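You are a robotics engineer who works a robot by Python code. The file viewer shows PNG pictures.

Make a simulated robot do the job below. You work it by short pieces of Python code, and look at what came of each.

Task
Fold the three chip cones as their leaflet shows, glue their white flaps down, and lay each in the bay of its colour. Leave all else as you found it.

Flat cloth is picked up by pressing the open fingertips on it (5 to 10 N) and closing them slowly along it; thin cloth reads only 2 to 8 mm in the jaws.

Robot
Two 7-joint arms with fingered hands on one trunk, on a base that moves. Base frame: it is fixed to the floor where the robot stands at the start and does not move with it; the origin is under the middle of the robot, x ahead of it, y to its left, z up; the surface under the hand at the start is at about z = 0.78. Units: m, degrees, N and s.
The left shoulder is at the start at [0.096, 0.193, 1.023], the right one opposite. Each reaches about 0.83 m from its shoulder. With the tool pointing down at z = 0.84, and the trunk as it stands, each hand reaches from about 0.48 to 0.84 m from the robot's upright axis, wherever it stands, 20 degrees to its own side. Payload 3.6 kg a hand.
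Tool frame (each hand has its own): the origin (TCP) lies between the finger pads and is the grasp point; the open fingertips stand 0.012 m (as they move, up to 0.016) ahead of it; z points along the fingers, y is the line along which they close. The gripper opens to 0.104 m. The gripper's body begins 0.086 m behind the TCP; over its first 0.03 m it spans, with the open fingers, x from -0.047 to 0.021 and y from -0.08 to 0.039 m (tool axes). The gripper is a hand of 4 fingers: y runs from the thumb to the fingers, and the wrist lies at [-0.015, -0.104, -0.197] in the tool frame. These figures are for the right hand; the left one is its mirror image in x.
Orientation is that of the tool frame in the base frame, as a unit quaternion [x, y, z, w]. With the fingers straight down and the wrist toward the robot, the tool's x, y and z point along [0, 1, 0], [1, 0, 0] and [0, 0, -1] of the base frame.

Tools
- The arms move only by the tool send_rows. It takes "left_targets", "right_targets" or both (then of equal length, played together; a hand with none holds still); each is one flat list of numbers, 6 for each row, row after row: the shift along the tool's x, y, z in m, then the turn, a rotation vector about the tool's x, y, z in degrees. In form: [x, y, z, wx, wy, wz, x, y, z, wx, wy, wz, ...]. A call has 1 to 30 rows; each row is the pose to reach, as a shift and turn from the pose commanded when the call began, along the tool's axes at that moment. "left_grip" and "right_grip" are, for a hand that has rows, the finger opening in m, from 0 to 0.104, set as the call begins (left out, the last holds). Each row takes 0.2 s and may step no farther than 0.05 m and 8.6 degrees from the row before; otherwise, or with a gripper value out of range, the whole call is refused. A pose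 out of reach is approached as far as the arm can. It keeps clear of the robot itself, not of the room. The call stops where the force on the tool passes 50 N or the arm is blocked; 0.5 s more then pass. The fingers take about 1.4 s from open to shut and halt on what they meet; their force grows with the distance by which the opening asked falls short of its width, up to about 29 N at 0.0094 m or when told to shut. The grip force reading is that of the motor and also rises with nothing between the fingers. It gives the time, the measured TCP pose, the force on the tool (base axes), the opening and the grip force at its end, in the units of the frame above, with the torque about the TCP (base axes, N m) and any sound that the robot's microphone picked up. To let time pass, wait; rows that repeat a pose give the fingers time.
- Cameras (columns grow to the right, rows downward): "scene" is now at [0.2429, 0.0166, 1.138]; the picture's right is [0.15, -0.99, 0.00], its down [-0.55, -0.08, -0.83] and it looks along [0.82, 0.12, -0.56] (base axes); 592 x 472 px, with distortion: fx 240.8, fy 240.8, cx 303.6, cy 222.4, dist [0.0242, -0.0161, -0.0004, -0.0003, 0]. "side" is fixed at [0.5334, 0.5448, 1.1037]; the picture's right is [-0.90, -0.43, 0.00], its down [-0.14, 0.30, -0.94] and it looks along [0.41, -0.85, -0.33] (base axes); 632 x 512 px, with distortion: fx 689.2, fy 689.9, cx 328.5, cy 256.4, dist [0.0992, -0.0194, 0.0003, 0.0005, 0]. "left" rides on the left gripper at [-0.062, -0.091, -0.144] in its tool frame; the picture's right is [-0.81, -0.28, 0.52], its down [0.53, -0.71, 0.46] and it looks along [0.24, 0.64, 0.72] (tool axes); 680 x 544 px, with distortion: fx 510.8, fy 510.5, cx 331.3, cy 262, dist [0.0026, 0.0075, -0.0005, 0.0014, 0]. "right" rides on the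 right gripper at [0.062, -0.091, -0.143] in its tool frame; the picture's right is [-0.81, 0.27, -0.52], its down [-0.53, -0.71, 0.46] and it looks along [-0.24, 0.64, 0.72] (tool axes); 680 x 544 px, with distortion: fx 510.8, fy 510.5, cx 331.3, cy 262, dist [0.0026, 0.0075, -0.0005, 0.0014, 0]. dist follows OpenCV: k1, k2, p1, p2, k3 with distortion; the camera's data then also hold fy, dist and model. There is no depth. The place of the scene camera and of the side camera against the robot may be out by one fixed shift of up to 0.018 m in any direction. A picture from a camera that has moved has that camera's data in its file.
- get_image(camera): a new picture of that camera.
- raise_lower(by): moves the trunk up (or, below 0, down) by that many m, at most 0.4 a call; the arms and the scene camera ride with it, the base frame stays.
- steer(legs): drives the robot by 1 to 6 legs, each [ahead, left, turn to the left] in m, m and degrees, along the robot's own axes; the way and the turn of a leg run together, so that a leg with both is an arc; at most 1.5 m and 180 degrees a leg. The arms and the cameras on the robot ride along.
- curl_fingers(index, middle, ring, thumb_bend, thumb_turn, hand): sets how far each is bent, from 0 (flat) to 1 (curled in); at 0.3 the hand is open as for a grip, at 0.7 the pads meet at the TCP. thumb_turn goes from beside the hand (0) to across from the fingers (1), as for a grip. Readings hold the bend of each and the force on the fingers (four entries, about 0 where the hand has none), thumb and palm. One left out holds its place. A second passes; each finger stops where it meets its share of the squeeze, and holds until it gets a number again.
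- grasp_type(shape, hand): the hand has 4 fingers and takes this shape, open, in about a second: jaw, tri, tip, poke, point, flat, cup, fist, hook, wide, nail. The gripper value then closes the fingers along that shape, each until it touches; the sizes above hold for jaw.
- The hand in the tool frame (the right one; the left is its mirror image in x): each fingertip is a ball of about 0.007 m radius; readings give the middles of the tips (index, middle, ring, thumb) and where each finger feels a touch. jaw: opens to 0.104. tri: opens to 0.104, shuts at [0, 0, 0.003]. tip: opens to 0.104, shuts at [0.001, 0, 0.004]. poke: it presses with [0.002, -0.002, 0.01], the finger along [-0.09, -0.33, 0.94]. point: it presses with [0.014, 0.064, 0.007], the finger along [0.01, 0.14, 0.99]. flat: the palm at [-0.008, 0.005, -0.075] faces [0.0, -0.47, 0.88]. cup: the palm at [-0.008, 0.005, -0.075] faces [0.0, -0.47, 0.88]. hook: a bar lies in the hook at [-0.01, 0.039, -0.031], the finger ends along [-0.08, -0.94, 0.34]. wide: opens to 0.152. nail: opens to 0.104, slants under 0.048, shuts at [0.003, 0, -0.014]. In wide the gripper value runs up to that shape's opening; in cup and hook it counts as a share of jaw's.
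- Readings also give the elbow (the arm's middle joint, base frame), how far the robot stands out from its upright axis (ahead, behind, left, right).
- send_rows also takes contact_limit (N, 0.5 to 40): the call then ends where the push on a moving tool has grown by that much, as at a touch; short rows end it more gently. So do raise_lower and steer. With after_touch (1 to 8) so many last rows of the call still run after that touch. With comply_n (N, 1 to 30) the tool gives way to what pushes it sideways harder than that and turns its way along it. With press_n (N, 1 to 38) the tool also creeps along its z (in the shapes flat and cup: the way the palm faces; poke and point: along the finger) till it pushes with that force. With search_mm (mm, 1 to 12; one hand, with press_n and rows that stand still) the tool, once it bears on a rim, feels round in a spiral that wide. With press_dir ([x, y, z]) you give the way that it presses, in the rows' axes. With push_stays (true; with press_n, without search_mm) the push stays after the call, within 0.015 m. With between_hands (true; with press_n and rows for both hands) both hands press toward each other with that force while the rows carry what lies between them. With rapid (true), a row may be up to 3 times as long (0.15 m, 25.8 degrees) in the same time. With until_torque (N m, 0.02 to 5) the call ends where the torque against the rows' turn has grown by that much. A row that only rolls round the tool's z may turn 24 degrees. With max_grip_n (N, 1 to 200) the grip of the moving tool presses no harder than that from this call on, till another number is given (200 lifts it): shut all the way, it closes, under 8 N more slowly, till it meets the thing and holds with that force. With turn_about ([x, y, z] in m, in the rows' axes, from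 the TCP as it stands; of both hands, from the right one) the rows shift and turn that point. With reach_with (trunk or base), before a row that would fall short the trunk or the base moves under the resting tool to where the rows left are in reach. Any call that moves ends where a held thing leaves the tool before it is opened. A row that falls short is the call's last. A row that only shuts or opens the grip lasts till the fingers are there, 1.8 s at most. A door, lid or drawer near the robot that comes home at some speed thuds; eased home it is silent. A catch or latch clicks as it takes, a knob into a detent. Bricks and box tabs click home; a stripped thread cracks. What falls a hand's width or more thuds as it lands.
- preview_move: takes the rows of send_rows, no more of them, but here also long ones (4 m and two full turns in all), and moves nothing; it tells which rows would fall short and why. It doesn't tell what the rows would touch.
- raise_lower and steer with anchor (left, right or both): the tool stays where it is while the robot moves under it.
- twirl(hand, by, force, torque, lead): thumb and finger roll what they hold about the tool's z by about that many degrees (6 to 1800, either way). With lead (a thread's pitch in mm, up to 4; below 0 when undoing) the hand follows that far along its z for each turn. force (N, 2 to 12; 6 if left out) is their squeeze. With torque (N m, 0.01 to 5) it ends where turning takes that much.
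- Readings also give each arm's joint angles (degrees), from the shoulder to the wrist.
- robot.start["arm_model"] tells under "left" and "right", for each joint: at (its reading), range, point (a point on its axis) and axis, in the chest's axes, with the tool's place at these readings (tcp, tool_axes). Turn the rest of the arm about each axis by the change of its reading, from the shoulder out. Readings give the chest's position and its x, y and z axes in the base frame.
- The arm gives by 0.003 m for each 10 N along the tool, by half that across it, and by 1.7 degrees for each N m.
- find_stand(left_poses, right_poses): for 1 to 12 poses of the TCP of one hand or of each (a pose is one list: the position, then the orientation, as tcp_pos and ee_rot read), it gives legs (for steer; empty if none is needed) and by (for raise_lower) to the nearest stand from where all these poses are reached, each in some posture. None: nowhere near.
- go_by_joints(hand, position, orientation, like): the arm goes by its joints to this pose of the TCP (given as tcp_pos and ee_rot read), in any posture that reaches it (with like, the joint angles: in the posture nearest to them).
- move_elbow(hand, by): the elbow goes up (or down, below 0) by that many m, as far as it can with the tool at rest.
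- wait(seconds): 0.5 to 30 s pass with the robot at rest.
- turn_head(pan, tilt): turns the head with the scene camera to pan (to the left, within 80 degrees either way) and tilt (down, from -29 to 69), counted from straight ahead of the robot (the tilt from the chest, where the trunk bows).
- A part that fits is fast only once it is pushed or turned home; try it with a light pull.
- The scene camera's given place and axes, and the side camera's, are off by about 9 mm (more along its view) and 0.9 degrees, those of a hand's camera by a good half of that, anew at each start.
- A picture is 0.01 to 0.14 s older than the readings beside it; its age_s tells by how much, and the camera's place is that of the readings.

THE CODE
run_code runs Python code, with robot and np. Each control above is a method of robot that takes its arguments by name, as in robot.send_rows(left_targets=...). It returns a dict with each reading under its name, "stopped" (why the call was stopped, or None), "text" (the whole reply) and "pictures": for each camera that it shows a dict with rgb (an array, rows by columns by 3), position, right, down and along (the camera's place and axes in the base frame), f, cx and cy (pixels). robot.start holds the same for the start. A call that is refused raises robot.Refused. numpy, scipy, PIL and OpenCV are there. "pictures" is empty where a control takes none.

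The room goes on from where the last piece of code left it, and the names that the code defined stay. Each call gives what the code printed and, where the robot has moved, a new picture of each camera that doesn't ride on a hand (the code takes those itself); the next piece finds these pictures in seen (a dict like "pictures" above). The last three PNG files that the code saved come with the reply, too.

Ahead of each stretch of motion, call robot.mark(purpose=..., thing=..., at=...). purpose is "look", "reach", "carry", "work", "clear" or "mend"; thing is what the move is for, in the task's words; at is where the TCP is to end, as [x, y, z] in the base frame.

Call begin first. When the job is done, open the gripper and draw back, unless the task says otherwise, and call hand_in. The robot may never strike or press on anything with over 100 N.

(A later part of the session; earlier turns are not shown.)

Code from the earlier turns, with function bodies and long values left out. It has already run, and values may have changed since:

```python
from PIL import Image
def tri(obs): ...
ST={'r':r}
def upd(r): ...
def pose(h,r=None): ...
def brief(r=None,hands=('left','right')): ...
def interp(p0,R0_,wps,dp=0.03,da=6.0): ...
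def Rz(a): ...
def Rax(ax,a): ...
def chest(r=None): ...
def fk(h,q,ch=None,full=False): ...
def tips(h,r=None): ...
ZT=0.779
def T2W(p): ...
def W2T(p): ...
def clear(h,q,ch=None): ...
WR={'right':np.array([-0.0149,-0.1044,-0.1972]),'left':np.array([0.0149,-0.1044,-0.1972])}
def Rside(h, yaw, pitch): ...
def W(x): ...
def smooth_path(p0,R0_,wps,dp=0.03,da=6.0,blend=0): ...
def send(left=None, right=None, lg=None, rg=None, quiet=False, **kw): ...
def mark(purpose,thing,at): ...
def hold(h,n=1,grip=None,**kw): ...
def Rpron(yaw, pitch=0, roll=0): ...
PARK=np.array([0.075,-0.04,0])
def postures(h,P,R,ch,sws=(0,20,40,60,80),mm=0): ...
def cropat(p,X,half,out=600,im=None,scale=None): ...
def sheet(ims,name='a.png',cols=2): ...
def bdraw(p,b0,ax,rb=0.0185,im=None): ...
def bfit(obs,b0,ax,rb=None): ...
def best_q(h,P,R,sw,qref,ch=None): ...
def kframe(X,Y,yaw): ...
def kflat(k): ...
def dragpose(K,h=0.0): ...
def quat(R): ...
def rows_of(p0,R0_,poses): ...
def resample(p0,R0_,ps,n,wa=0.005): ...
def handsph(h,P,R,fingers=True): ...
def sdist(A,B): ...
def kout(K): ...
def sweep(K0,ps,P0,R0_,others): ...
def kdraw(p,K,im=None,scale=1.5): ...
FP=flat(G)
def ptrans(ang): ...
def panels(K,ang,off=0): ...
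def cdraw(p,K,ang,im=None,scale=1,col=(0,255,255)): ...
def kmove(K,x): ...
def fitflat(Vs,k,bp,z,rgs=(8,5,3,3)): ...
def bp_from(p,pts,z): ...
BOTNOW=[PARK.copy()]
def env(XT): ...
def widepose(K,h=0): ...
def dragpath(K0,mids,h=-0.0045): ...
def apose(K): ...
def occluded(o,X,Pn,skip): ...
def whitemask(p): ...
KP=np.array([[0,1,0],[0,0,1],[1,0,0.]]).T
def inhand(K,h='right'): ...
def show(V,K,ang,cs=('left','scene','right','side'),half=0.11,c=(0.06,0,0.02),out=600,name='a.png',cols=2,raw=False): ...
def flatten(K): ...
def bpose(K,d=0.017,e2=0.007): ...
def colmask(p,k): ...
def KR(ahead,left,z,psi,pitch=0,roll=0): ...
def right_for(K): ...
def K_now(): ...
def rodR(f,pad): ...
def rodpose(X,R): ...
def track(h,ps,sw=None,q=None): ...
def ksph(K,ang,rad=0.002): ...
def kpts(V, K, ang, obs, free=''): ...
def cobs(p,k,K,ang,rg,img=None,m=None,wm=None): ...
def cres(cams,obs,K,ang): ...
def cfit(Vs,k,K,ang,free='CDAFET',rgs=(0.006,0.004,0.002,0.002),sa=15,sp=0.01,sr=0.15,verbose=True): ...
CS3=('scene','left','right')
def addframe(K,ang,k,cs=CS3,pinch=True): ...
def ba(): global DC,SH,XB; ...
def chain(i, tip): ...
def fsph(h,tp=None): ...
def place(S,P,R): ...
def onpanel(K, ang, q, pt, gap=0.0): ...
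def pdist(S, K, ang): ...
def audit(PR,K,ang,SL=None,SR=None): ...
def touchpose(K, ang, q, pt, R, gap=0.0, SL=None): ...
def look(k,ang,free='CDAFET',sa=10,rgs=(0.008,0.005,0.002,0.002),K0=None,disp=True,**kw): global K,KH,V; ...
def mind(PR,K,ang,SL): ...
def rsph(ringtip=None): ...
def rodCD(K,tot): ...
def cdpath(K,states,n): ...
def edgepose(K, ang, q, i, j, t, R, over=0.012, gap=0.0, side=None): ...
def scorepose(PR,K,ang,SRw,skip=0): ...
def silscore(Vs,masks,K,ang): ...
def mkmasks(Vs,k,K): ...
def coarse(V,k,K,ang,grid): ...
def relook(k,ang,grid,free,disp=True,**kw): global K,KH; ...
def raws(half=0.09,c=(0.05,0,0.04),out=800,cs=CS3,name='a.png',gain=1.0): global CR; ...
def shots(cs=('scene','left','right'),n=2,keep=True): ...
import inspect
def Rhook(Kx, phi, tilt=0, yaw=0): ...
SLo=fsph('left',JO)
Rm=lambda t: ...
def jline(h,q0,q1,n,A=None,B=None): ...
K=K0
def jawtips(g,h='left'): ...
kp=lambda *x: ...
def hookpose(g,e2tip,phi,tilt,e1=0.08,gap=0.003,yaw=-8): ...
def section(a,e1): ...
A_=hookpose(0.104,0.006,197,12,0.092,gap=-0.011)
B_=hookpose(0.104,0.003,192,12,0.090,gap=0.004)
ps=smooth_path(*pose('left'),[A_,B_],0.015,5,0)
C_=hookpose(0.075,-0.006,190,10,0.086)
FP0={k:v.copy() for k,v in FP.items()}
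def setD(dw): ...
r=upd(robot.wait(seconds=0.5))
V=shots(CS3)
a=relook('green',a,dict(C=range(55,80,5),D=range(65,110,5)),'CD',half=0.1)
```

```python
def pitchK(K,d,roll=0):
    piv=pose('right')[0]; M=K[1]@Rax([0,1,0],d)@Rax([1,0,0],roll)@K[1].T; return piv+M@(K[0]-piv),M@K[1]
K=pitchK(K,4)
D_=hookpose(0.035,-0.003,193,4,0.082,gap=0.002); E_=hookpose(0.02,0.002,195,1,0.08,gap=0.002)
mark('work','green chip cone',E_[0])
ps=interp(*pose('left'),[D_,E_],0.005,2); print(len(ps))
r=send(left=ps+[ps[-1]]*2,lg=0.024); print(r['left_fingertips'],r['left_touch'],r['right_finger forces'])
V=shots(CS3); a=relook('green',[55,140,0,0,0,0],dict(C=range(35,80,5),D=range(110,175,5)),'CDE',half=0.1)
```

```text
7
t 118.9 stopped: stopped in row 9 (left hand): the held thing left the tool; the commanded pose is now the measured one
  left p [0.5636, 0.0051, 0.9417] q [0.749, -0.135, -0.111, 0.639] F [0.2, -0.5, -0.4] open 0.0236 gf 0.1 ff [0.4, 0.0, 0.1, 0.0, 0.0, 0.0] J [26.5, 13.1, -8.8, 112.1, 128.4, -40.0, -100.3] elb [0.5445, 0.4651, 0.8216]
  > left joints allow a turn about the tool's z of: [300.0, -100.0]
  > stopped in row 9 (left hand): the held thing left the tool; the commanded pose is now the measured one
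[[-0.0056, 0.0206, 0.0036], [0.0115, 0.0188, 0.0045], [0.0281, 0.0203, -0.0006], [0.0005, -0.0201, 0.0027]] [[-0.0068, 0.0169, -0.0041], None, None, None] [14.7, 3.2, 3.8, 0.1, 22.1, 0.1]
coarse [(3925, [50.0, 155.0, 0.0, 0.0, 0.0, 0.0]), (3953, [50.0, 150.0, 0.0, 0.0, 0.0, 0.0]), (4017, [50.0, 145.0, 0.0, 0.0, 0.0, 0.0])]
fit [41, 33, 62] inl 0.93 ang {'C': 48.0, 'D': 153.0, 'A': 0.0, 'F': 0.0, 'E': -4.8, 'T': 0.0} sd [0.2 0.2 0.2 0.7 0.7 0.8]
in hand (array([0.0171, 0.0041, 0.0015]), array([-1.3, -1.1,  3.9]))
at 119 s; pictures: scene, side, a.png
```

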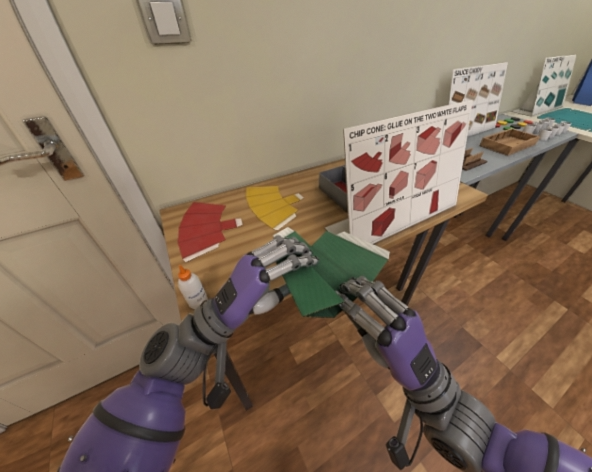

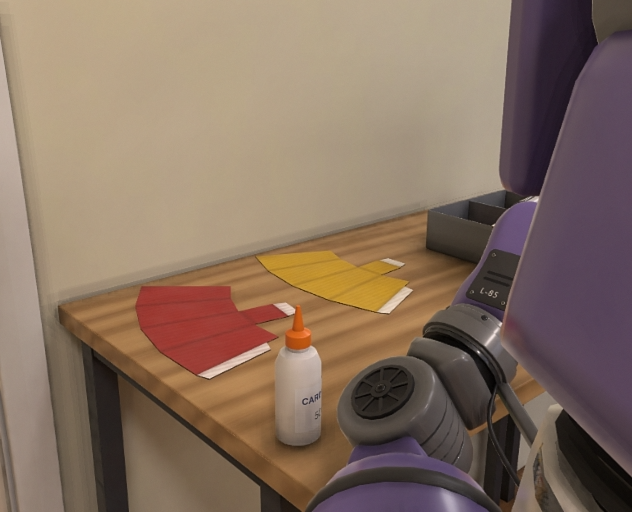

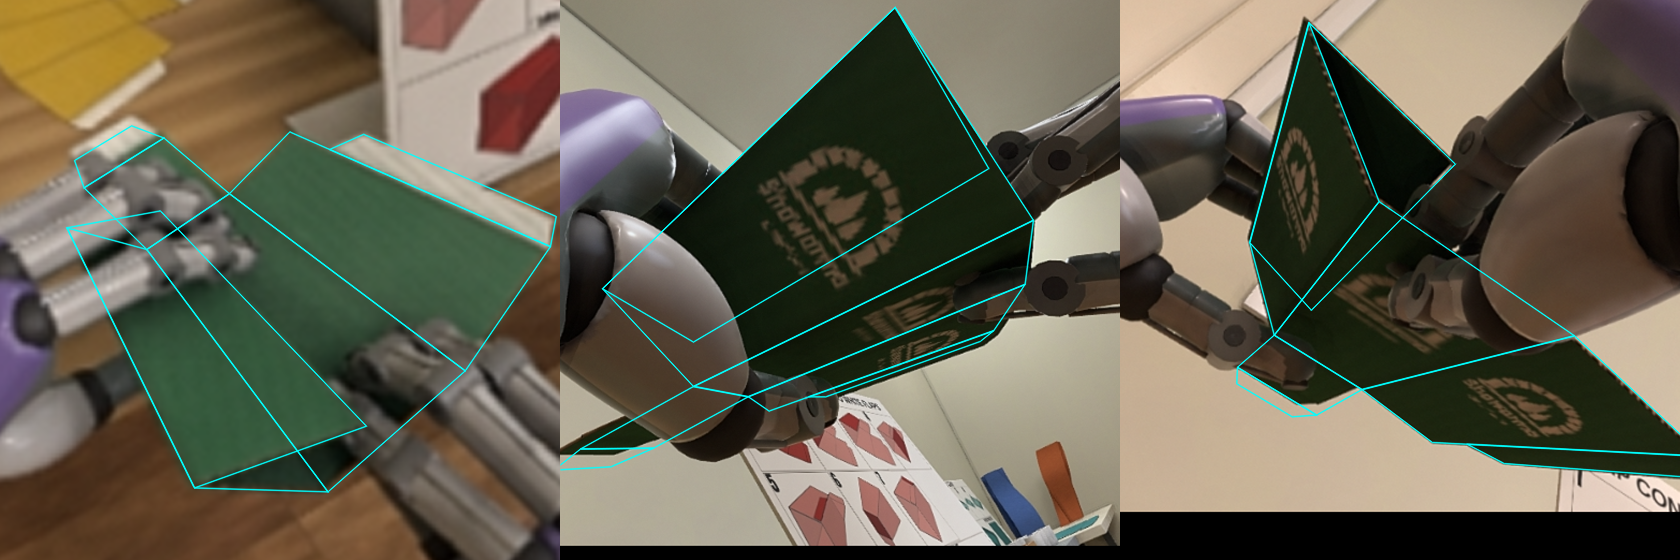

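```python
print(((tips('left')-K[0])@K[1]).round(4),section(a,0.075),section(a,0.105))
R=Rhook(K,195,0,-6); Pk=kp(0.079,0.004,-0.0005)
mark('work','green chip cone',Pk)
ps=interp(*pose('left'),[(Pk,R)],0.003,2); print(len(ps))
r=send(left=ps+[ps[-1]]*4,lg=0.0,max_grip_n=18); print(r['left_fingertips'],r['left_touch'],r['right_finger forces'],r['right_wrist_force'])
V=shots(CS3); a=relook('green',[45,160,0,0,3,0],dict(C=range(30,60,3),D=range(145,178,3)),'CDE',half=0.1)
print(((tips('left')-K[0])@K[1]).round(4),section(a,0.075),((tips('right')-K[0])@K[1]).round(4), panels((np.zeros(3),np.eye(3)),a)['D'].round(3))
```

```text
[[ 0.077   0.0054  0.0201]
 [ 0.0937  0.0028  0.0169]
 [ 0.1109  0.0051  0.0185]
 [ 0.0817  0.0158 -0.0194]] (array([0.06 , 0.039]), array([0.015, 0.02 ])) (array([0.053, 0.034]), array([0.013, 0.018]))
4
t 120.6 stopped: None
  left p [0.5593, -0.0036, 0.9428] q [0.749, -0.147, -0.073, 0.641] F [-0.2, -0.5, 0.1] open 0.0044 gf 17.8 ff [2.0, 6.4, 2.9, 0.0, 13.6, 0.1] J [27.2, 12.3, -9.7, 112.3, 125.5, -39.2, -103.1] elb [0.5409, 0.4578, 0.8193]
  > left joints allow a turn about the tool's z of: [290.0, -110.0]
[[-0.005, 0.0059, 0.0017], [0.0112, 0.0059, 0.0032], [0.0283, 0.0052, -0.0001], [-0.0001, -0.0053, 0.0019]] [[-0.0052, 0.0009, 0.003], [0.0108, 0.0011, 0.0048], [0.0276, 0.0001, 0.0015], [0.0001, -0.0007, 0.0004]] [16.1, 3.5, 3.5, 0.1, 20.7, 0.1] [-0.4, -0.6, 2.8]
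coarse [(3553, [45.0, 160.0, 0.0, 0.0, 3.0, 0.0]), (3586, [45.0, 163.0, 0.0, 0.0, 3.0, 0.0]), (3608, [45.0, 157.0, 0.0, 0.0, 3.0, 0.0])]
fit [48, 62, 72] inl 0.97 ang {'C': 39.5, 'D': 162.6, 'A': 0.0, 'F': 0.0, 'E': -0.3, 'T': 0.0} sd [0.2 0.2 0.2 0.7 0.7 0.5]
in hand (array([ 0.0185,  0.0051, -0.0018]), array([-1.4, -0.5,  6.3]))
[[ 0.0751  0.0022  0.0042]
 [ 0.0911 -0.0009  0.0041]
 [ 0.1084  0.0007  0.0044]
 [ 0.0804  0.0039 -0.0067]] (array([0.066, 0.033]), array([0.02 , 0.014])) [[ 0.0218  0.013   0.0012]
 [ 0.0206 -0.0048  0.0022]
 [ 0.0193 -0.0223  0.002 ]
 [ 0.0211  0.0044 -0.0093]] [[0.012 0.083 0.042]
 [0.122 0.053 0.027]
 [0.114 0.017 0.012]
 [0.    0.026 0.018]]
at 121 s; pictures: scene, side, a.png
```

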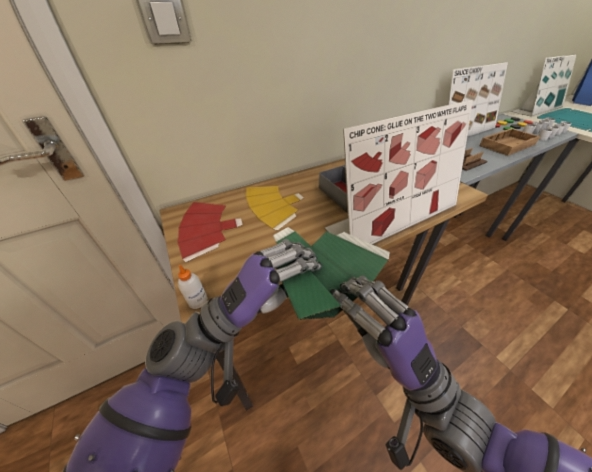

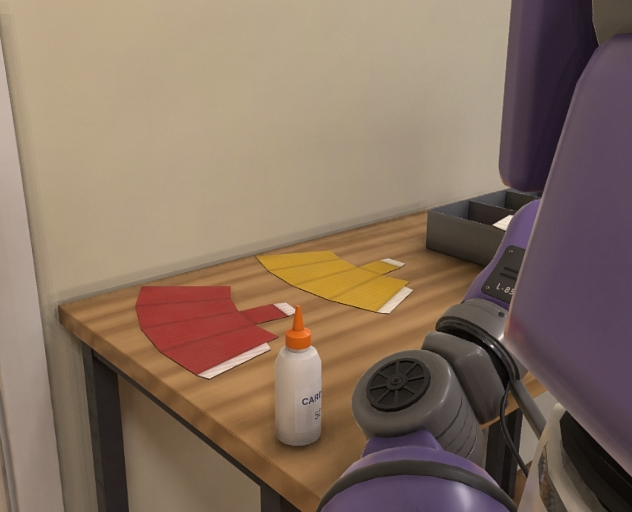

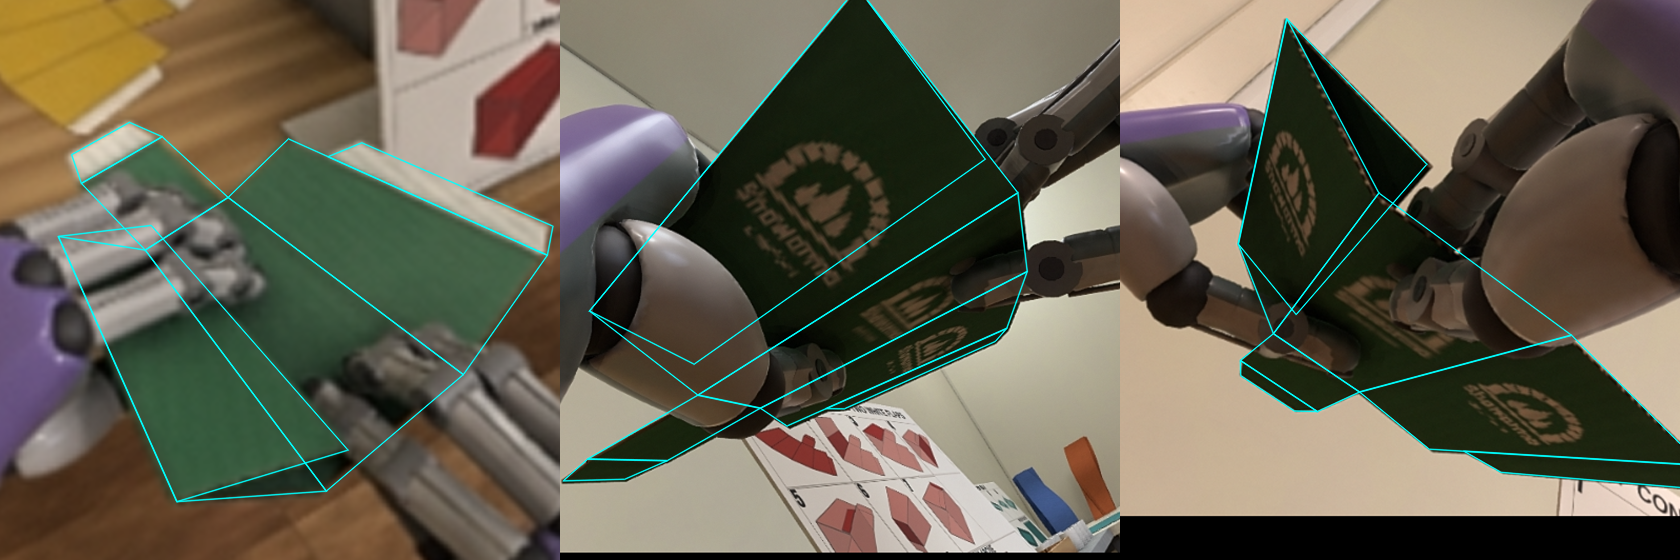

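```python
Pr,Rr=pose('right'); Pn=kp(0.0345,0.0055,-0.0015)
mark('reach','green chip cone',Pn)
r=send(right=[(Pr,Rr)]*2+interp(Pr,Rr,[(Pn,Rr)],0.008,3),rg=0.014)
r=hold('right',1,grip=0.0,max_grip_n=24); print(r['left_finger forces'],r['left_wrist_force'])
V=shots(CS3); a=relook('green',a,dict(C=range(33,50,3)),'CD',half=0.1)
print(((tips('right')-K[0])@K[1]).round(4),r['right_fingertips'])
```

```text
t 122.9 stopped: None
  right p [0.5142, 0.0071, 0.9384] q [0.496, 0.482, 0.41, 0.595] F [-1.8, 0.7, 2.4] open 0.0127 gf 0.1 ff [2.3, 0.0, 0.0, 0.0, 0.0, 0.0] J [39.9, 42.1, -49.1, 110.4, 31.2, 45.7, -9.0] elb [0.0368, 0.0586, 0.889]
  > right joints allow a turn about the tool's z of: [130.0, -110.0]
t 124.0 stopped: None
  right p [0.514, 0.0073, 0.9383] q [0.497, 0.482, 0.411, 0.594] F [-0.1, 0.7, 2.1] open 0.0045 gf 24.3 ff [12.5, 6.0, 0.8, 0.0, 16.5, 0.0] J [39.9, 42.0, -49.1, 110.4, 31.2, 45.5, -9.1] elb [0.0368, 0.0586, 0.889]
  > right joints allow a turn about the tool's z of: [130.0, -110.0]
[2.8, 8.1, 1.3, 0.0, 14.9, 0.1] [-0.5, 0.2, 0.2]
coarse [(8162, [36.0, 163.0, 0.0, 0.0, -0.0, 0.0]), (8198, [39.0, 163.0, 0.0, 0.0, -0.0, 0.0]), (8345, [33.0, 163.0, 0.0, 0.0, -0.0, 0.0])]
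fit [43, 61, 55] inl 0.98 ang {'C': 24.6, 'D': 167.0, 'A': 0.0, 'F': 0.0, 'E': -0.3, 'T': 0.0} sd [0.3 0.1 0.2 1.  1.1]
in hand (array([ 0.0353,  0.0049, -0.0076]), array([-0.2,  5.5, 14.8]))
[[ 0.0385  0.0141  0.0029]
 [ 0.0373 -0.0036  0.0028]
 [ 0.0359 -0.0195  0.0054]
 [ 0.0355  0.0058 -0.0079]] [[0.0062, 0.0121, 0.0044], [-0.0109, 0.0076, 0.0027], [-0.027, 0.0062, 0.0011], [0.0009, -0.0001, 0.0002]]
at 124 s; pictures: scene, side, a.png
```

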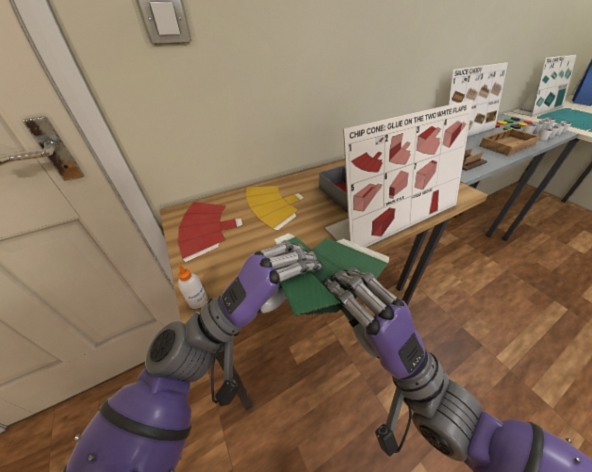

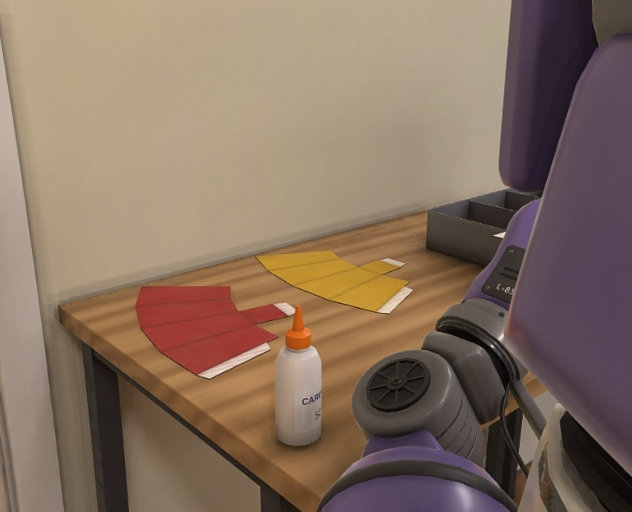

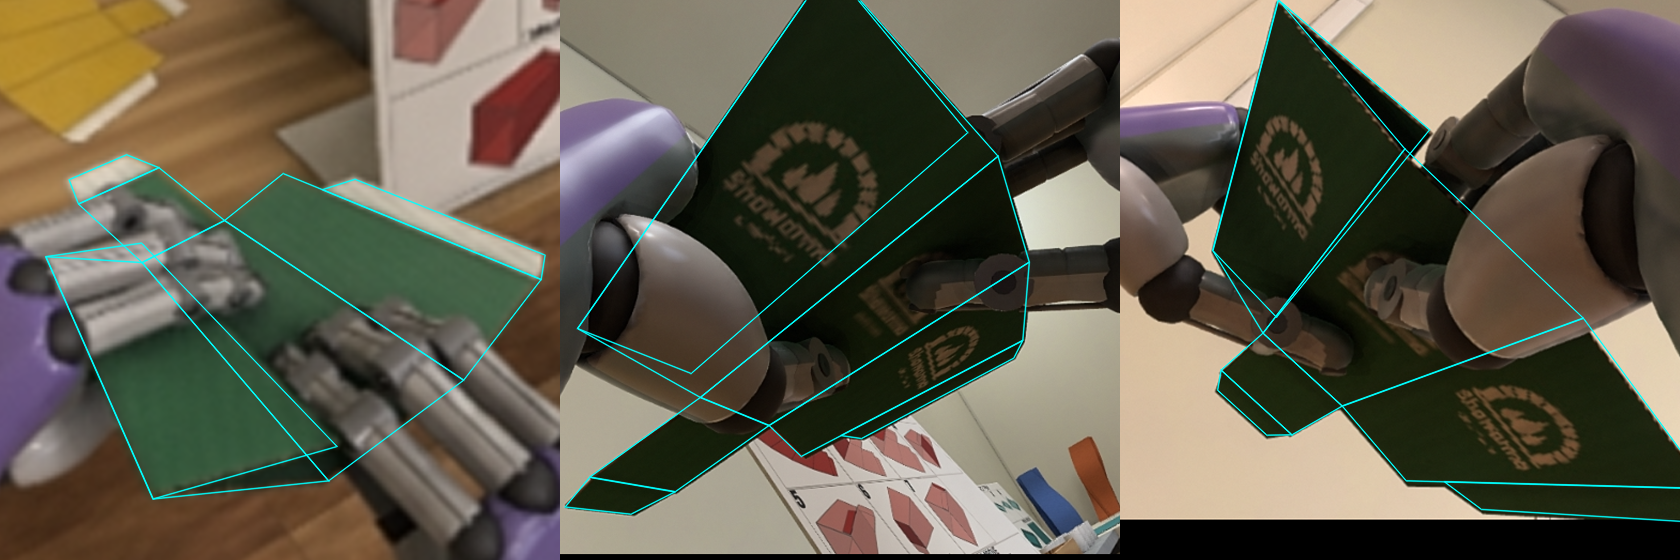

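```python
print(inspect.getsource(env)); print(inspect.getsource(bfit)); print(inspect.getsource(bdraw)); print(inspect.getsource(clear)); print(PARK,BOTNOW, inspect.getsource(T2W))
for yaw in (-60,-45,-30,-15):
    Rg_=Rside('left',yaw,6); Pg_=T2W([PARK[0],PARK[1],0.046]); print(yaw,W2T(Pg_+Rg_@WR['left']).round(3),postures('left',Pg_,Rg_,chest(),sws=(0,20,40,60),mm=8))
```

```text
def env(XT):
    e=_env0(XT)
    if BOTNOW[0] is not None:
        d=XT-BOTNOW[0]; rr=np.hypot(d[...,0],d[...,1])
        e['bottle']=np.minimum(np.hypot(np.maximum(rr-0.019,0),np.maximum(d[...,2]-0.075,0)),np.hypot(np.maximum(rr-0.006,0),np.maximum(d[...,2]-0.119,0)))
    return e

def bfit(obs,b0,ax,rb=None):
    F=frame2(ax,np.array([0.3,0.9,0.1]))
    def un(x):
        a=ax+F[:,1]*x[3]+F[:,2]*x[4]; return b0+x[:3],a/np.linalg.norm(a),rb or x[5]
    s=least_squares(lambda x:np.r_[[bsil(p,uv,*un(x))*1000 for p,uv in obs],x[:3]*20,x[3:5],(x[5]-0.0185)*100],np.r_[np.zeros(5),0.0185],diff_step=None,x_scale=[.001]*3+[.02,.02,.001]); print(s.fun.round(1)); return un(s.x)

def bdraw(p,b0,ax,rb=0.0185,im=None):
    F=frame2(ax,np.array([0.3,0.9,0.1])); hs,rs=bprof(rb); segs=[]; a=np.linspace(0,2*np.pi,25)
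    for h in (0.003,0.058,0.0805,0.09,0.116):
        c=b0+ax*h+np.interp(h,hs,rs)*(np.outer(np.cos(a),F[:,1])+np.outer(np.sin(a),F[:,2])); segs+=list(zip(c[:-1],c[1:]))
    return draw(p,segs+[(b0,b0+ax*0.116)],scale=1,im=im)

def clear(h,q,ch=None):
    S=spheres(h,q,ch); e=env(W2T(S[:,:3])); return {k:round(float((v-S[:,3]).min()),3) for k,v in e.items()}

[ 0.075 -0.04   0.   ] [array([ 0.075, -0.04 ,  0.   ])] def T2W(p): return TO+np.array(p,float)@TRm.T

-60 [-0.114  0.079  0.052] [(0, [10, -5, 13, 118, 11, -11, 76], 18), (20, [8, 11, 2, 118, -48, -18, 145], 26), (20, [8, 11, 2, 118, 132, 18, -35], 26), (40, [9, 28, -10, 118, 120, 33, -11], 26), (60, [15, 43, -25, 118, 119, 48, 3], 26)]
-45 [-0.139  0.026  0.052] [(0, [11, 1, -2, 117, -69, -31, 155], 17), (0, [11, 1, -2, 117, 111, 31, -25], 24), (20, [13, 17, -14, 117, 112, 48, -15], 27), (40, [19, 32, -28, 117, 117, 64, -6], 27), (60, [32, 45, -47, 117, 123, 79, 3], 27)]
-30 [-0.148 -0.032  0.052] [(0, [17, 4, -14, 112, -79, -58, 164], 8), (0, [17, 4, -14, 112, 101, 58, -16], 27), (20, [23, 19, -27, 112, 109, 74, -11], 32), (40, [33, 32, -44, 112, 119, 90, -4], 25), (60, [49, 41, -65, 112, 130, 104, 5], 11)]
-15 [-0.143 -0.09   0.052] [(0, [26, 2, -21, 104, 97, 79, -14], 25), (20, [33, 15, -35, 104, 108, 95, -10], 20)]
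at 124 s; pictures: none, as the robot has not moved
```

```python
Rg_=Rside('left',-48,6); Pg_=T2W([PARK[0],PARK[1],0.046]); AXT=Rg_.T@np.array([0,0,1.]); NZ=AXT*0.071; print(AXT)
SB,tagB=fsph('left',jawtips(0.038)); SB=np.r_[SB,[[*(AXT*h),rr] for h,rr in ((-0.028,0.021),(-0.01,0.02),(0.01,0.02),(0.036,0.012),(0.05,0.007))]]
AG=[66,90,0,0,0,0]
GP=[np.array([0.026,-0.1025,0.004]),np.array([0.096,-0.079,0.004]),np.array([0.167,0,0.004])]
KH=(KP.T@np.array([-0.035,-0.005,0.001]),KP.T@Rax([0,1,0],3)@Rax([1,0,0],4))
print('cone now (robot frame)',Rz(-ST['r']['robot x, y, heading'][2])@(K[0]-np.r_[ST['r']['robot x, y, heading'][:2],0]))
ch=chest(); SRt=fsph('right')[0]; out=[]
for psi,ah,lf,z in ((45,0.43,-0.05,0.94),(45,0.43,-0.05,0.90),(65,0.42,-0.06,0.92),(85,0.40,-0.07,0.92),(85,0.44,-0.07,0.90)):
  for roll in (0,-20):
    Kc=KR(ah,lf,z,psi,0,roll); PRr=right_for(Kc); Sr=place(SRt,*PRr); pr=postures('right',*PRr,ch,sws=(20,40,60),mm=10)
    best=[]
    for yaw in range(-135,-40,15):
      for beta in (0,15,30):
        for rho in (50,65,80,95):
            R=Rpron(yaw,beta,rho); dn=np.degrees(np.arcsin(-(R@AXT)[2]))
            if dn<52: continue
            cl=9; PRs=[]
            for g in GP:
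                P=Kc[0]+Kc[1]@g-R@NZ; S=place(SB,P,R); PRs.append(P)
                cl=min(cl,min(v.min() for v in pdist(S,Kc,AG).values()),sdist(S,Sr),min((v-S[:,3]).min() for k_,v in env(W2T(S[:,:3])).items() if k_!='bottle'))
            if cl>0.008:
                ps_=postures('left',PRs[0],R,ch,sws=(20,50,80),mm=10)
                if ps_: best.append((round(cl,3),yaw,beta,rho,round(dn),max(ps_,key=lambda x:x[2])))
    best.sort(key=lambda x:-x[0]-0.0003*x[5][2]-0.0002*x[4]); print(psi,ah,z,roll,pr[:1],len(best)); [print('    ',b) for b in best[:3]]
```

```text
[-0.9945  0.     -0.1045]
cone now (robot frame) [ 0.4187 -0.0508  0.9472]
45 0.43 0.94 0 [(20, [23, 16, -18, 109, -18, 42, 37], 35)] 10
     (np.float64(0.015), -120, 15, 80, 67, (80, [110, 12, -82, 51, -18, 83, 16], 32))
     (np.float64(0.014), -105, 30, 80, 53, (80, [112, 18, -81, 68, -32, 62, 40], 41))
     (np.float64(0.013), -60, 30, 95, 54, (50, [89, 17, -52, 105, 61, -57, -72], 39))
45 0.43 0.94 -20 [(20, [26, 15, -12, 107, 144, -52, -140], 20)] 27
     (np.float64(0.009), -105, 0, 95, 82, (80, [107, 31, -80, 87, -17, 53, 1], 54))
     (np.float64(0.013), -120, 0, 95, 82, (80, [110, 22, -81, 67, -15, 77, -3], 38))
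     (np.float64(0.012), -90, 15, 80, 67, (80, [109, 33, -79, 94, -28, 34, 34], 50))
45 0.43 0.9 0 [(20, [23, 15, -19, 101, -17, 49, 33], 38)] 9
     (np.float64(0.015), -120, 15, 80, 67, (80, [106, 10, -83, 47, -19, 84, 11], 31))
     (np.float64(0.014), -105, 30, 80, 53, (80, [108, 17, -82, 66, -33, 61, 35], 40))
     (np.float64(0.013), -60, 30, 95, 54, (50, [85, 18, -54, 104, 59, -53, -74], 40))
45 0.43 0.9 -20 [(20, [26, 14, -13, 99, 146, -57, -146], 18)] 26
     (np.float64(0.009), -105, 0, 95, 82, (80, [103, 31, -81, 85, -18, 54, -3], 54))
     (np.float64(0.012), -90, 15, 80, 67, (80, [104, 33, -81, 93, -26, 34, 28], 51))
     (np.float64(0.013), -120, 0, 95, 82, (80, [106, 21, -81, 65, -16, 78, -6], 37))
65 0.42 0.92 0 [(20, [28, 14, -11, 98, 148, -63, -117], 16)] 13
     (np.float64(0.014), -105, 0, 80, 78, (80, [100, 29, -81, 73, -8, 64, -2], 51))
     (np.float64(0.016), -105, 0, 65, 64, (80, [98, 26, -81, 65, 2, 69, 3], 46))
     (np.float64(0.014), -105, 15, 80, 67, (80, [105, 26, -81, 73, -20, 61, 18], 49))
65 0.42 0.92 -20 [(20, [34, 14, -9, 94, 141, -75, -126], 23)] 28
     (np.float64(0.014), -105, 0, 95, 82, (80, [105, 34, -79, 86, -17, 56, -1], 57))
     (np.float64(0.015), -105, 0, 80, 78, (80, [103, 31, -80, 78, -7, 61, 2], 54))
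     (np.float64(0.016), -120, 0, 95, 82, (80, [108, 24, -80, 67, -16, 80, -5], 35))
85 0.4 0.92 0 [(20, [34, 14, -9, 91, 144, -81, -101], 20)] 19
     (np.float64(0.018), -105, 0, 80, 78, (80, [98, 35, -79, 80, -9, 63, -1], 52))
     (np.float64(0.015), -105, 0, 95, 82, (80, [100, 38, -79, 89, -19, 57, -5], 55))
     (np.float64(0.018), -90, 0, 80, 78, (50, [70, 32, -42, 97, -46, 50, 24], 47))
85 0.4 0.92 -20 [(20, [41, 14, -10, 85, 141, -93, -115], 22)] 34
     (np.float64(0.017), -105, 0, 95, 82, (80, [103, 40, -78, 93, -18, 55, -1], 51))
     (np.float64(0.015), -105, 0, 80, 78, (80, [101, 37, -78, 85, -8, 60, 2], 55))
     (np.float64(0.017), -120, 0, 95, 82, (80, [106, 30, -79, 76, -16, 78, -4], 37))
85 0.44 0.9 0 [(20, [42, 13, -11, 78, 145, -85, -104], 19)] 16
     (np.float64(0.018), -90, 0, 80, 78, (80, [94, 37, -79, 84, -5, 47, -7], 60))
     (np.float64(0.018), -105, 0, 80, 78, (80, [99, 27, -80, 64, -8, 72, -3], 43))
     (np.float64(0.015), -105, 0, 95, 82, (80, [100, 31, -79, 74, -18, 65, -8], 50))
85 0.44 0.9 -20 [(20, [49, 13, -12, 70, 141, -98, -119], 17)] 31
     (np.float64(0.017), -105, 0, 95, 82, (80, [103, 34, -79, 79, -17, 62, -4], 53))
     (np.float64(0.015), -90, 0, 80, 78, (80, [97, 40, -78, 89, -6, 44, -3], 55))
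     (np.float64(0.014), -90, 0, 95, 82, (50, [77, 30, -43, 96, -57, 53, 24], 48))
at 124 s; pictures: none, as the robot has not moved
```

```python
Kn=K_now(); kn=lambda *x:Kn[0]+Kn[1]@np.array(x)
P,R=pose('left'); print((P-Kn[0])@Kn[1])
W1=(kn(0.08,0.025,0.035),Rhook(Kn,195,5,-8)); W2=(kn(0.095,0.10,0.055),Rhook(Kn,192,5,0))
ps=interp(P,R,[W1],0.006,2)+interp(*W1,[W2],0.02,4); qs=track('left',ps); print(len(ps),qs[-1])
Ppre=Pg_-Rg_[:,2]*0.065+np.array([0,0,0.01])
for sw in (20,35):
  qpre=best_q('left',Ppre,Rg_,sw,np.array([13,17,-14,117,112,48,-15])); print(qpre.round())
  for t in np.linspace(0,1,9):
    q=qs[-1][0]+(qpre-qs[-1][0])*t; PR=fk('left',q); S=place(SLo[0],*PR); print(W2T(PR[0]).round(3),clear('left',q),round(min(v.min() for v in pdist(S,Kn,AG).values()),3))
mark('clear','green chip cone',W2[0])
r=send(left=ps,lg=0.08); print(r['right_finger forces'],r['right_fingertips'])
V=shots(CS3); K=Kn; a=relook('green',[66,88,0,0,0,0],dict(C=range(40,85,5),D=range(70,110,5)),'CDE',half=0.12)
```

```text
[0.081  0.0031 0.0053]
11 (array([  9.9379,  14.6783,   3.6417, 129.7295, 132.9655, -34.6926, -95.4856]), np.float64(5.816519836772424e-06))
[ -2.  13.  -4. 128. 112.  36. -16.]
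[-0.084 -0.126  0.204] {'table': 0.127, 'wall': 0.528, 'leaf': 0.365, 'tray': 0.512, 'leg': 0.184, 'bottle': 0.138} 0.069
[-0.063 -0.125  0.184] {'table': 0.127, 'wall': 0.507, 'leaf': 0.361, 'tray': 0.506, 'leg': 0.184, 'bottle': 0.124} 0.059
[-0.044 -0.119  0.164] {'table': 0.122, 'wall': 0.49, 'leaf': 0.359, 'tray': 0.502, 'leg': 0.174, 'bottle': 0.097} 0.061
[-0.025 -0.109  0.144] {'table': 0.111, 'wall': 0.476, 'leaf': 0.36, 'tray': 0.502, 'leg': 0.161, 'bottle': 0.075} 0.085
[-0.008 -0.095  0.125] {'table': 0.098, 'wall': 0.466, 'leaf': 0.365, 'tray': 0.504, 'leg': 0.148, 'bottle': 0.064} 0.105
[ 0.007 -0.076  0.107] {'table': 0.085, 'wall': 0.462, 'leaf': 0.372, 'tray': 0.51, 'leg': 0.129, 'bottle': 0.062} 0.124
[ 0.019 -0.052  0.09 ] {'table': 0.071, 'wall': 0.462, 'leaf': 0.384, 'tray': 0.52, 'leg': 0.119, 'bottle': 0.07} 0.139
[ 0.027 -0.024  0.075] {'table': 0.067, 'wall': 0.466, 'leaf': 0.399, 'tray': 0.533, 'leg': 0.12, 'bottle': 0.09} 0.157
[0.032 0.008 0.063] {'table': 0.075, 'wall': 0.473, 'leaf': 0.418, 'tray': 0.551, 'leg': 0.13, 'bottle': 0.106} 0.18
[ -1.  26. -12. 128. 112.  49.  -9.]
[-0.084 -0.126  0.204] {'table': 0.127, 'wall': 0.528, 'leaf': 0.365, 'tray': 0.512, 'leg': 0.184, 'bottle': 0.138} 0.069
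[-0.063 -0.127  0.181] {'table': 0.127, 'wall': 0.506, 'leaf': 0.359, 'tray': 0.504, 'leg': 0.183, 'bottle': 0.122} 0.055
[-0.044 -0.124  0.159] {'table': 0.121, 'wall': 0.488, 'leaf': 0.356, 'tray': 0.496, 'leg': 0.171, 'bottle': 0.093} 0.055
[-0.025 -0.115  0.137] {'table': 0.108, 'wall': 0.474, 'leaf': 0.356, 'tray': 0.496, 'leg': 0.157, 'bottle': 0.07} 0.076
[-0.008 -0.1    0.116] {'table': 0.094, 'wall': 0.465, 'leaf': 0.36, 'tray': 0.499, 'leg': 0.14, 'bottle': 0.06} 0.098
[ 0.007 -0.081  0.098] {'table': 0.079, 'wall': 0.46, 'leaf': 0.368, 'tray': 0.505, 'leg': 0.122, 'bottle': 0.056} 0.125
[ 0.019 -0.056  0.082] {'table': 0.064, 'wall': 0.461, 'leaf': 0.381, 'tray': 0.516, 'leg': 0.113, 'bottle': 0.067} 0.14
[ 0.028 -0.026  0.07 ] {'table': 0.064, 'wall': 0.466, 'leaf': 0.397, 'tray': 0.531, 'leg': 0.116, 'bottle': 0.087} 0.158
[0.032 0.008 0.063] {'table': 0.075, 'wall': 0.473, 'leaf': 0.418, 'tray': 0.551, 'leg': 0.13, 'bottle': 0.106} 0.18
t 127.0 stopped: None
  left p [0.5907, 0.0946, 0.9817] q [0.744, -0.044, -0.105, 0.659] F [-0.2, 0.5, 0.5] open 0.0784 gf 0.2 ff [0.1, 0.0, 0.1, 0.0, 0.0, 0.0] J [9.3, 13.9, 3.7, 130.1, 132.8, -34.8, -95.9] elb [0.5029, 0.5422, 0.837]
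  > left joints allow a turn about the tool's z of: [160.0, -40.0]
[8.3, 3.9, 1.0, 0.0, 13.1, 0.1] [[0.0049, 0.0111, 0.0038], [-0.0111, 0.0072, 0.0031], [-0.0276, 0.004, -0.0007], [0.0009, -0.001, 0.0014]]
coarse [(7491, [65.0, 90.0, 0.0, 0.0, 0.0, 0.0]), (7550, [65.0, 95.0, 0.0, 0.0, 0.0, 0.0]), (7558, [65.0, 100.0, 0.0, 0.0, 0.0, 0.0])]
fit [39, 43, 74] inl 0.98 ang {'C': 48.9, 'D': 99.1, 'A': 0.0, 'F': 0.0, 'E': 0.3, 'T': 0.0} sd [0.3 0.2 0.2 0.6 1.3 0.6]
in hand (array([ 0.0353,  0.0052, -0.0052]), array([ 0.2,  8.8, 14.6]))
at 127 s; pictures: scene, side, a.png
```

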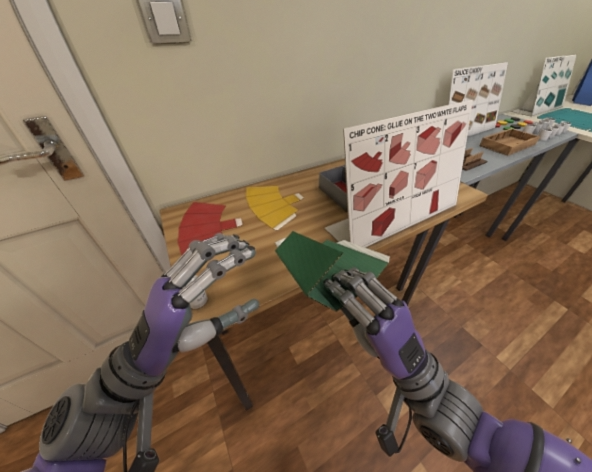

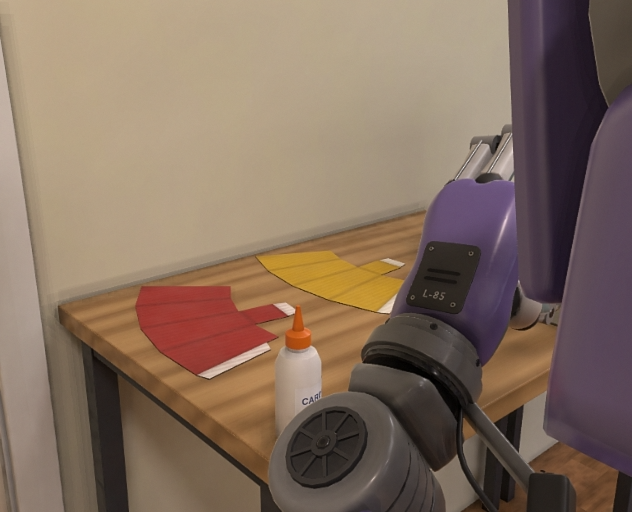

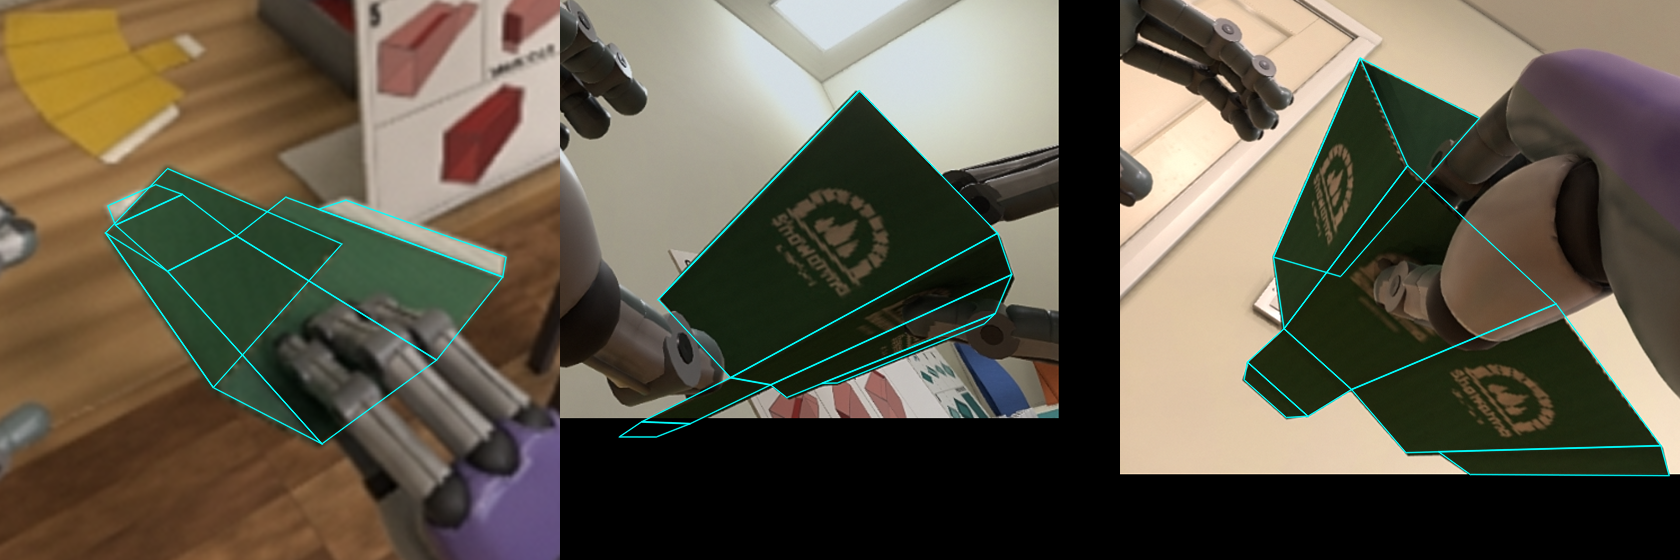

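```python
Ppre=Pg_-Rg_[:,2]*0.06+np.array([0,0,0.008]); qpre=best_q('left',Ppre,Rg_,22,np.array([13,17,-14,117,112,48,-15])); print(qpre)
mark('reach','glue bottle',Pg_)
r=upd(robot.go_by_joints(hand='left',position=W(Ppre),orientation=quat(Rg_),like=qpre.round(1).tolist())); brief(r,('left',))
V=shots(('side','scene','left'))
b0=T2W([PARK[0],PARK[1],0.001]); up=np.array([0,0,1.])
sheet([bdraw(c,b0,up,im=c['rgb'].copy()) for c in [cropat(V[q],b0+up*0.06,0.08,600) for q in ('side','scene','left')]],'a.png',3)
Image.fromarray(cropat(V['left'],b0+up*0.10,0.03,700)['rgb']).save('b.png')
```

```text
[ -1.2389  15.3305  -5.3914 127.3072 111.8137  38.3849 -14.9299]
t 129.1 stopped: None
  left p [0.7521, 0.1715, 0.8388] q [0.423, 0.611, -0.379, 0.551] F [-0.7, 0.7, 0.4] open 0.0785 gf 0.0 ff [0.0, 0.0, 0.1, 0.0, 0.0, 0.0] J [-1.3, 15.7, -5.4, 127.0, 111.4, 38.4, -14.2] elb [0.4787, 0.5869, 0.8586]
at 130 s; pictures: scene, side, a.png, b.png
```

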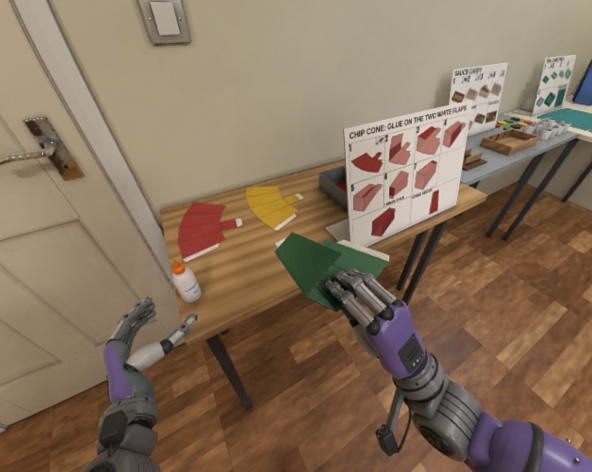

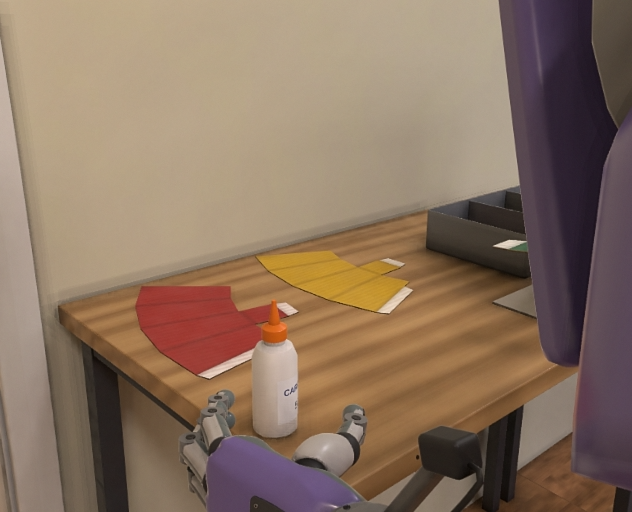

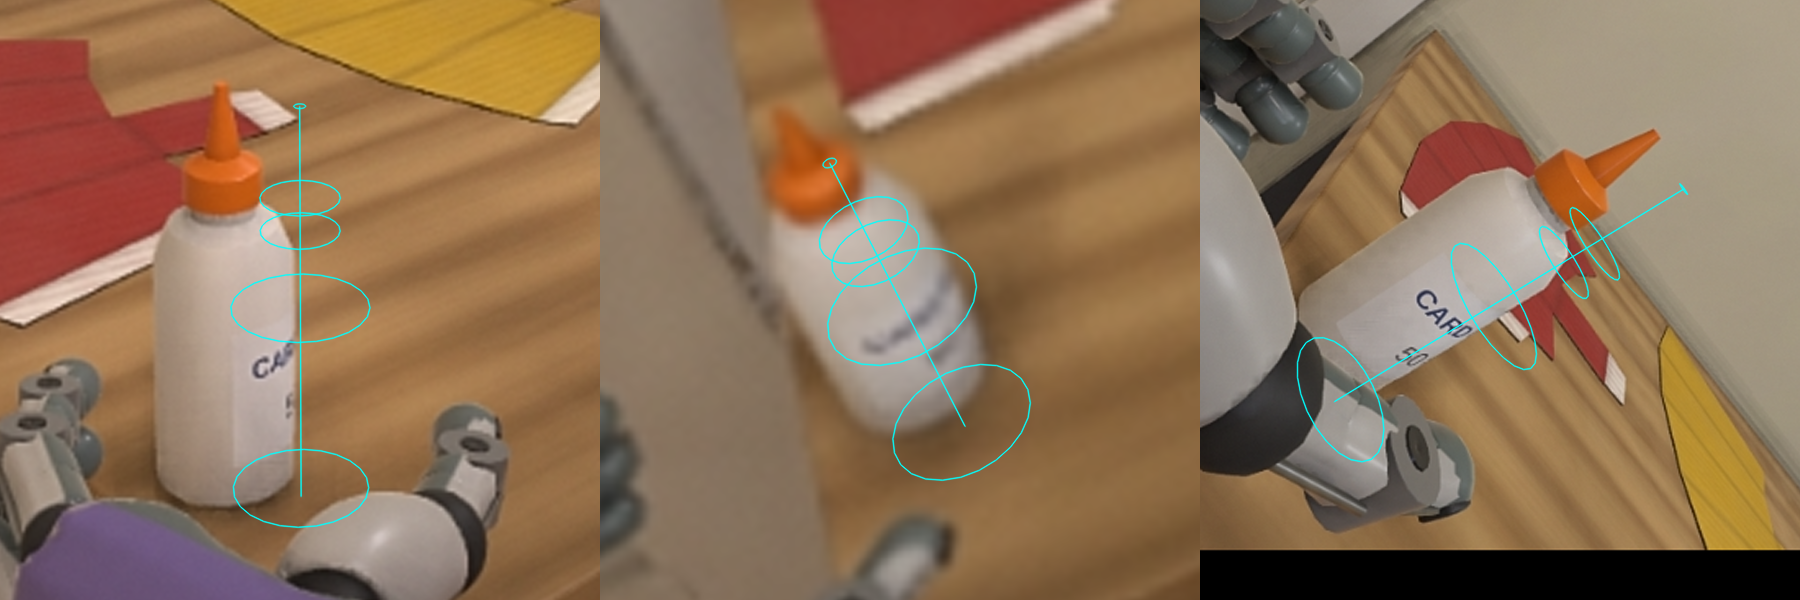

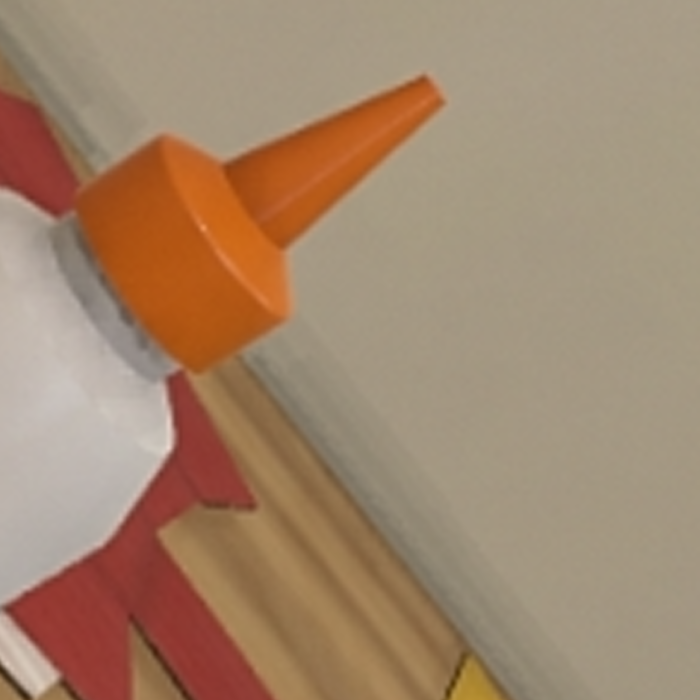

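```python
CRb={q:cropat(V[q],b0+up*0.06,0.08,600) for q in ('side','scene','left')}
X=tri([(CRb['side'],221,82),(CRb['scene'],778-600,110),(CRb['left'],1657-1200,134)]); print(X, W2T(X[0] if isinstance(X,tuple) else X))
```

```text
(array([0.7966, 0.1142, 0.8971]), [np.float64(0.0003), np.float64(0.0005), np.float64(0.0006)]) [ 0.098  -0.0323  0.1181]
at 130 s; pictures: none, as the robot has not moved
```

```python
bx=X[0].copy(); bx[2]=ZT+0.001; BOTNOW[0]=W2T(bx)*[1,1,0]
Pg_=bx+up*0.045+Rg_[:,2]*0.0; P,R=pose('left')
mid=Pg_-Rg_[:,2]*0.04+up*0.003
ps=smooth_path(P,R,[(mid,Rg_),(Pg_,Rg_)],0.015,5,1)
for PR in ps:
    S=place(fsph('left',jawtips(0.066))[0],*PR); e=env(W2T(S[:,:3])); print({k:round(float((e[k]-S[:,3]).min()),3) for k in ('table','bottle')})
mark('reach','glue bottle',Pg_)
r=send(left=ps,lg=0.066,contact_limit=None) if False else send(left=ps,lg=0.066)
r=hold('left',1,grip=0.0,max_grip_n=5); print(r['left_fingertips'],r['left_touch'])
V=shots(('side','scene','left'))
sheet([bdraw(c,bx,up,im=c['rgb'].copy()) for c in [cropat(V[q],bx+up*0.06,0.08,600) for q in ('side','scene','left')]],'a.png',3)
```

```text
{'table': 0.035, 'bottle': 0.032}
{'table': 0.031, 'bottle': 0.027}
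{'table': 0.027, 'bottle': 0.023}
{'table': 0.02, 'bottle': 0.018}
{'table': 0.014, 'bottle': 0.014}
{'table': 0.011, 'bottle': 0.014}
t 131.1 stopped: None
  left p [0.7978, 0.1132, 0.8267] q [0.423, 0.611, -0.38, 0.551] F [-0.4, -0.3, -0.1] open 0.0654 gf 0.1 ff [0.1, 0.1, 0.0, 0.1, 0.1, 0.1] J [13.2, 16.1, -7.2, 115.2, 116.9, 38.4, -17.6] elb [0.5221, 0.5277, 0.8319]
  > left joints allow a turn about the tool's z of: [220.0, -40.0]
t 133.2 stopped: None
  left p [0.7975, 0.1136, 0.8267] q [0.423, 0.611, -0.379, 0.551] F [1.3, 0.0, -0.7] open 0.0322 gf 4.8 ff [3.0, 0.8, 1.1, 0.0, 4.9, 0.0] J [13.1, 16.2, -7.2, 115.3, 117.0, 38.4, -17.7] elb [0.5213, 0.5289, 0.8346]
  > left joints allow a turn about the tool's z of: [220.0, -40.0]
[[-0.0068, 0.0215, 0.0033], [0.0114, 0.0227, 0.0039], [0.0274, 0.022, -0.0001], [-0.0014, -0.0256, 0.0028]] [[-0.0058, 0.0171, 0.0032], [0.0107, 0.0178, 0.0033], [0.0274, 0.0159, 0.0004], [-0.0011, -0.0204, 0.0031]]
at 133 s; pictures: scene, side, a.png
```

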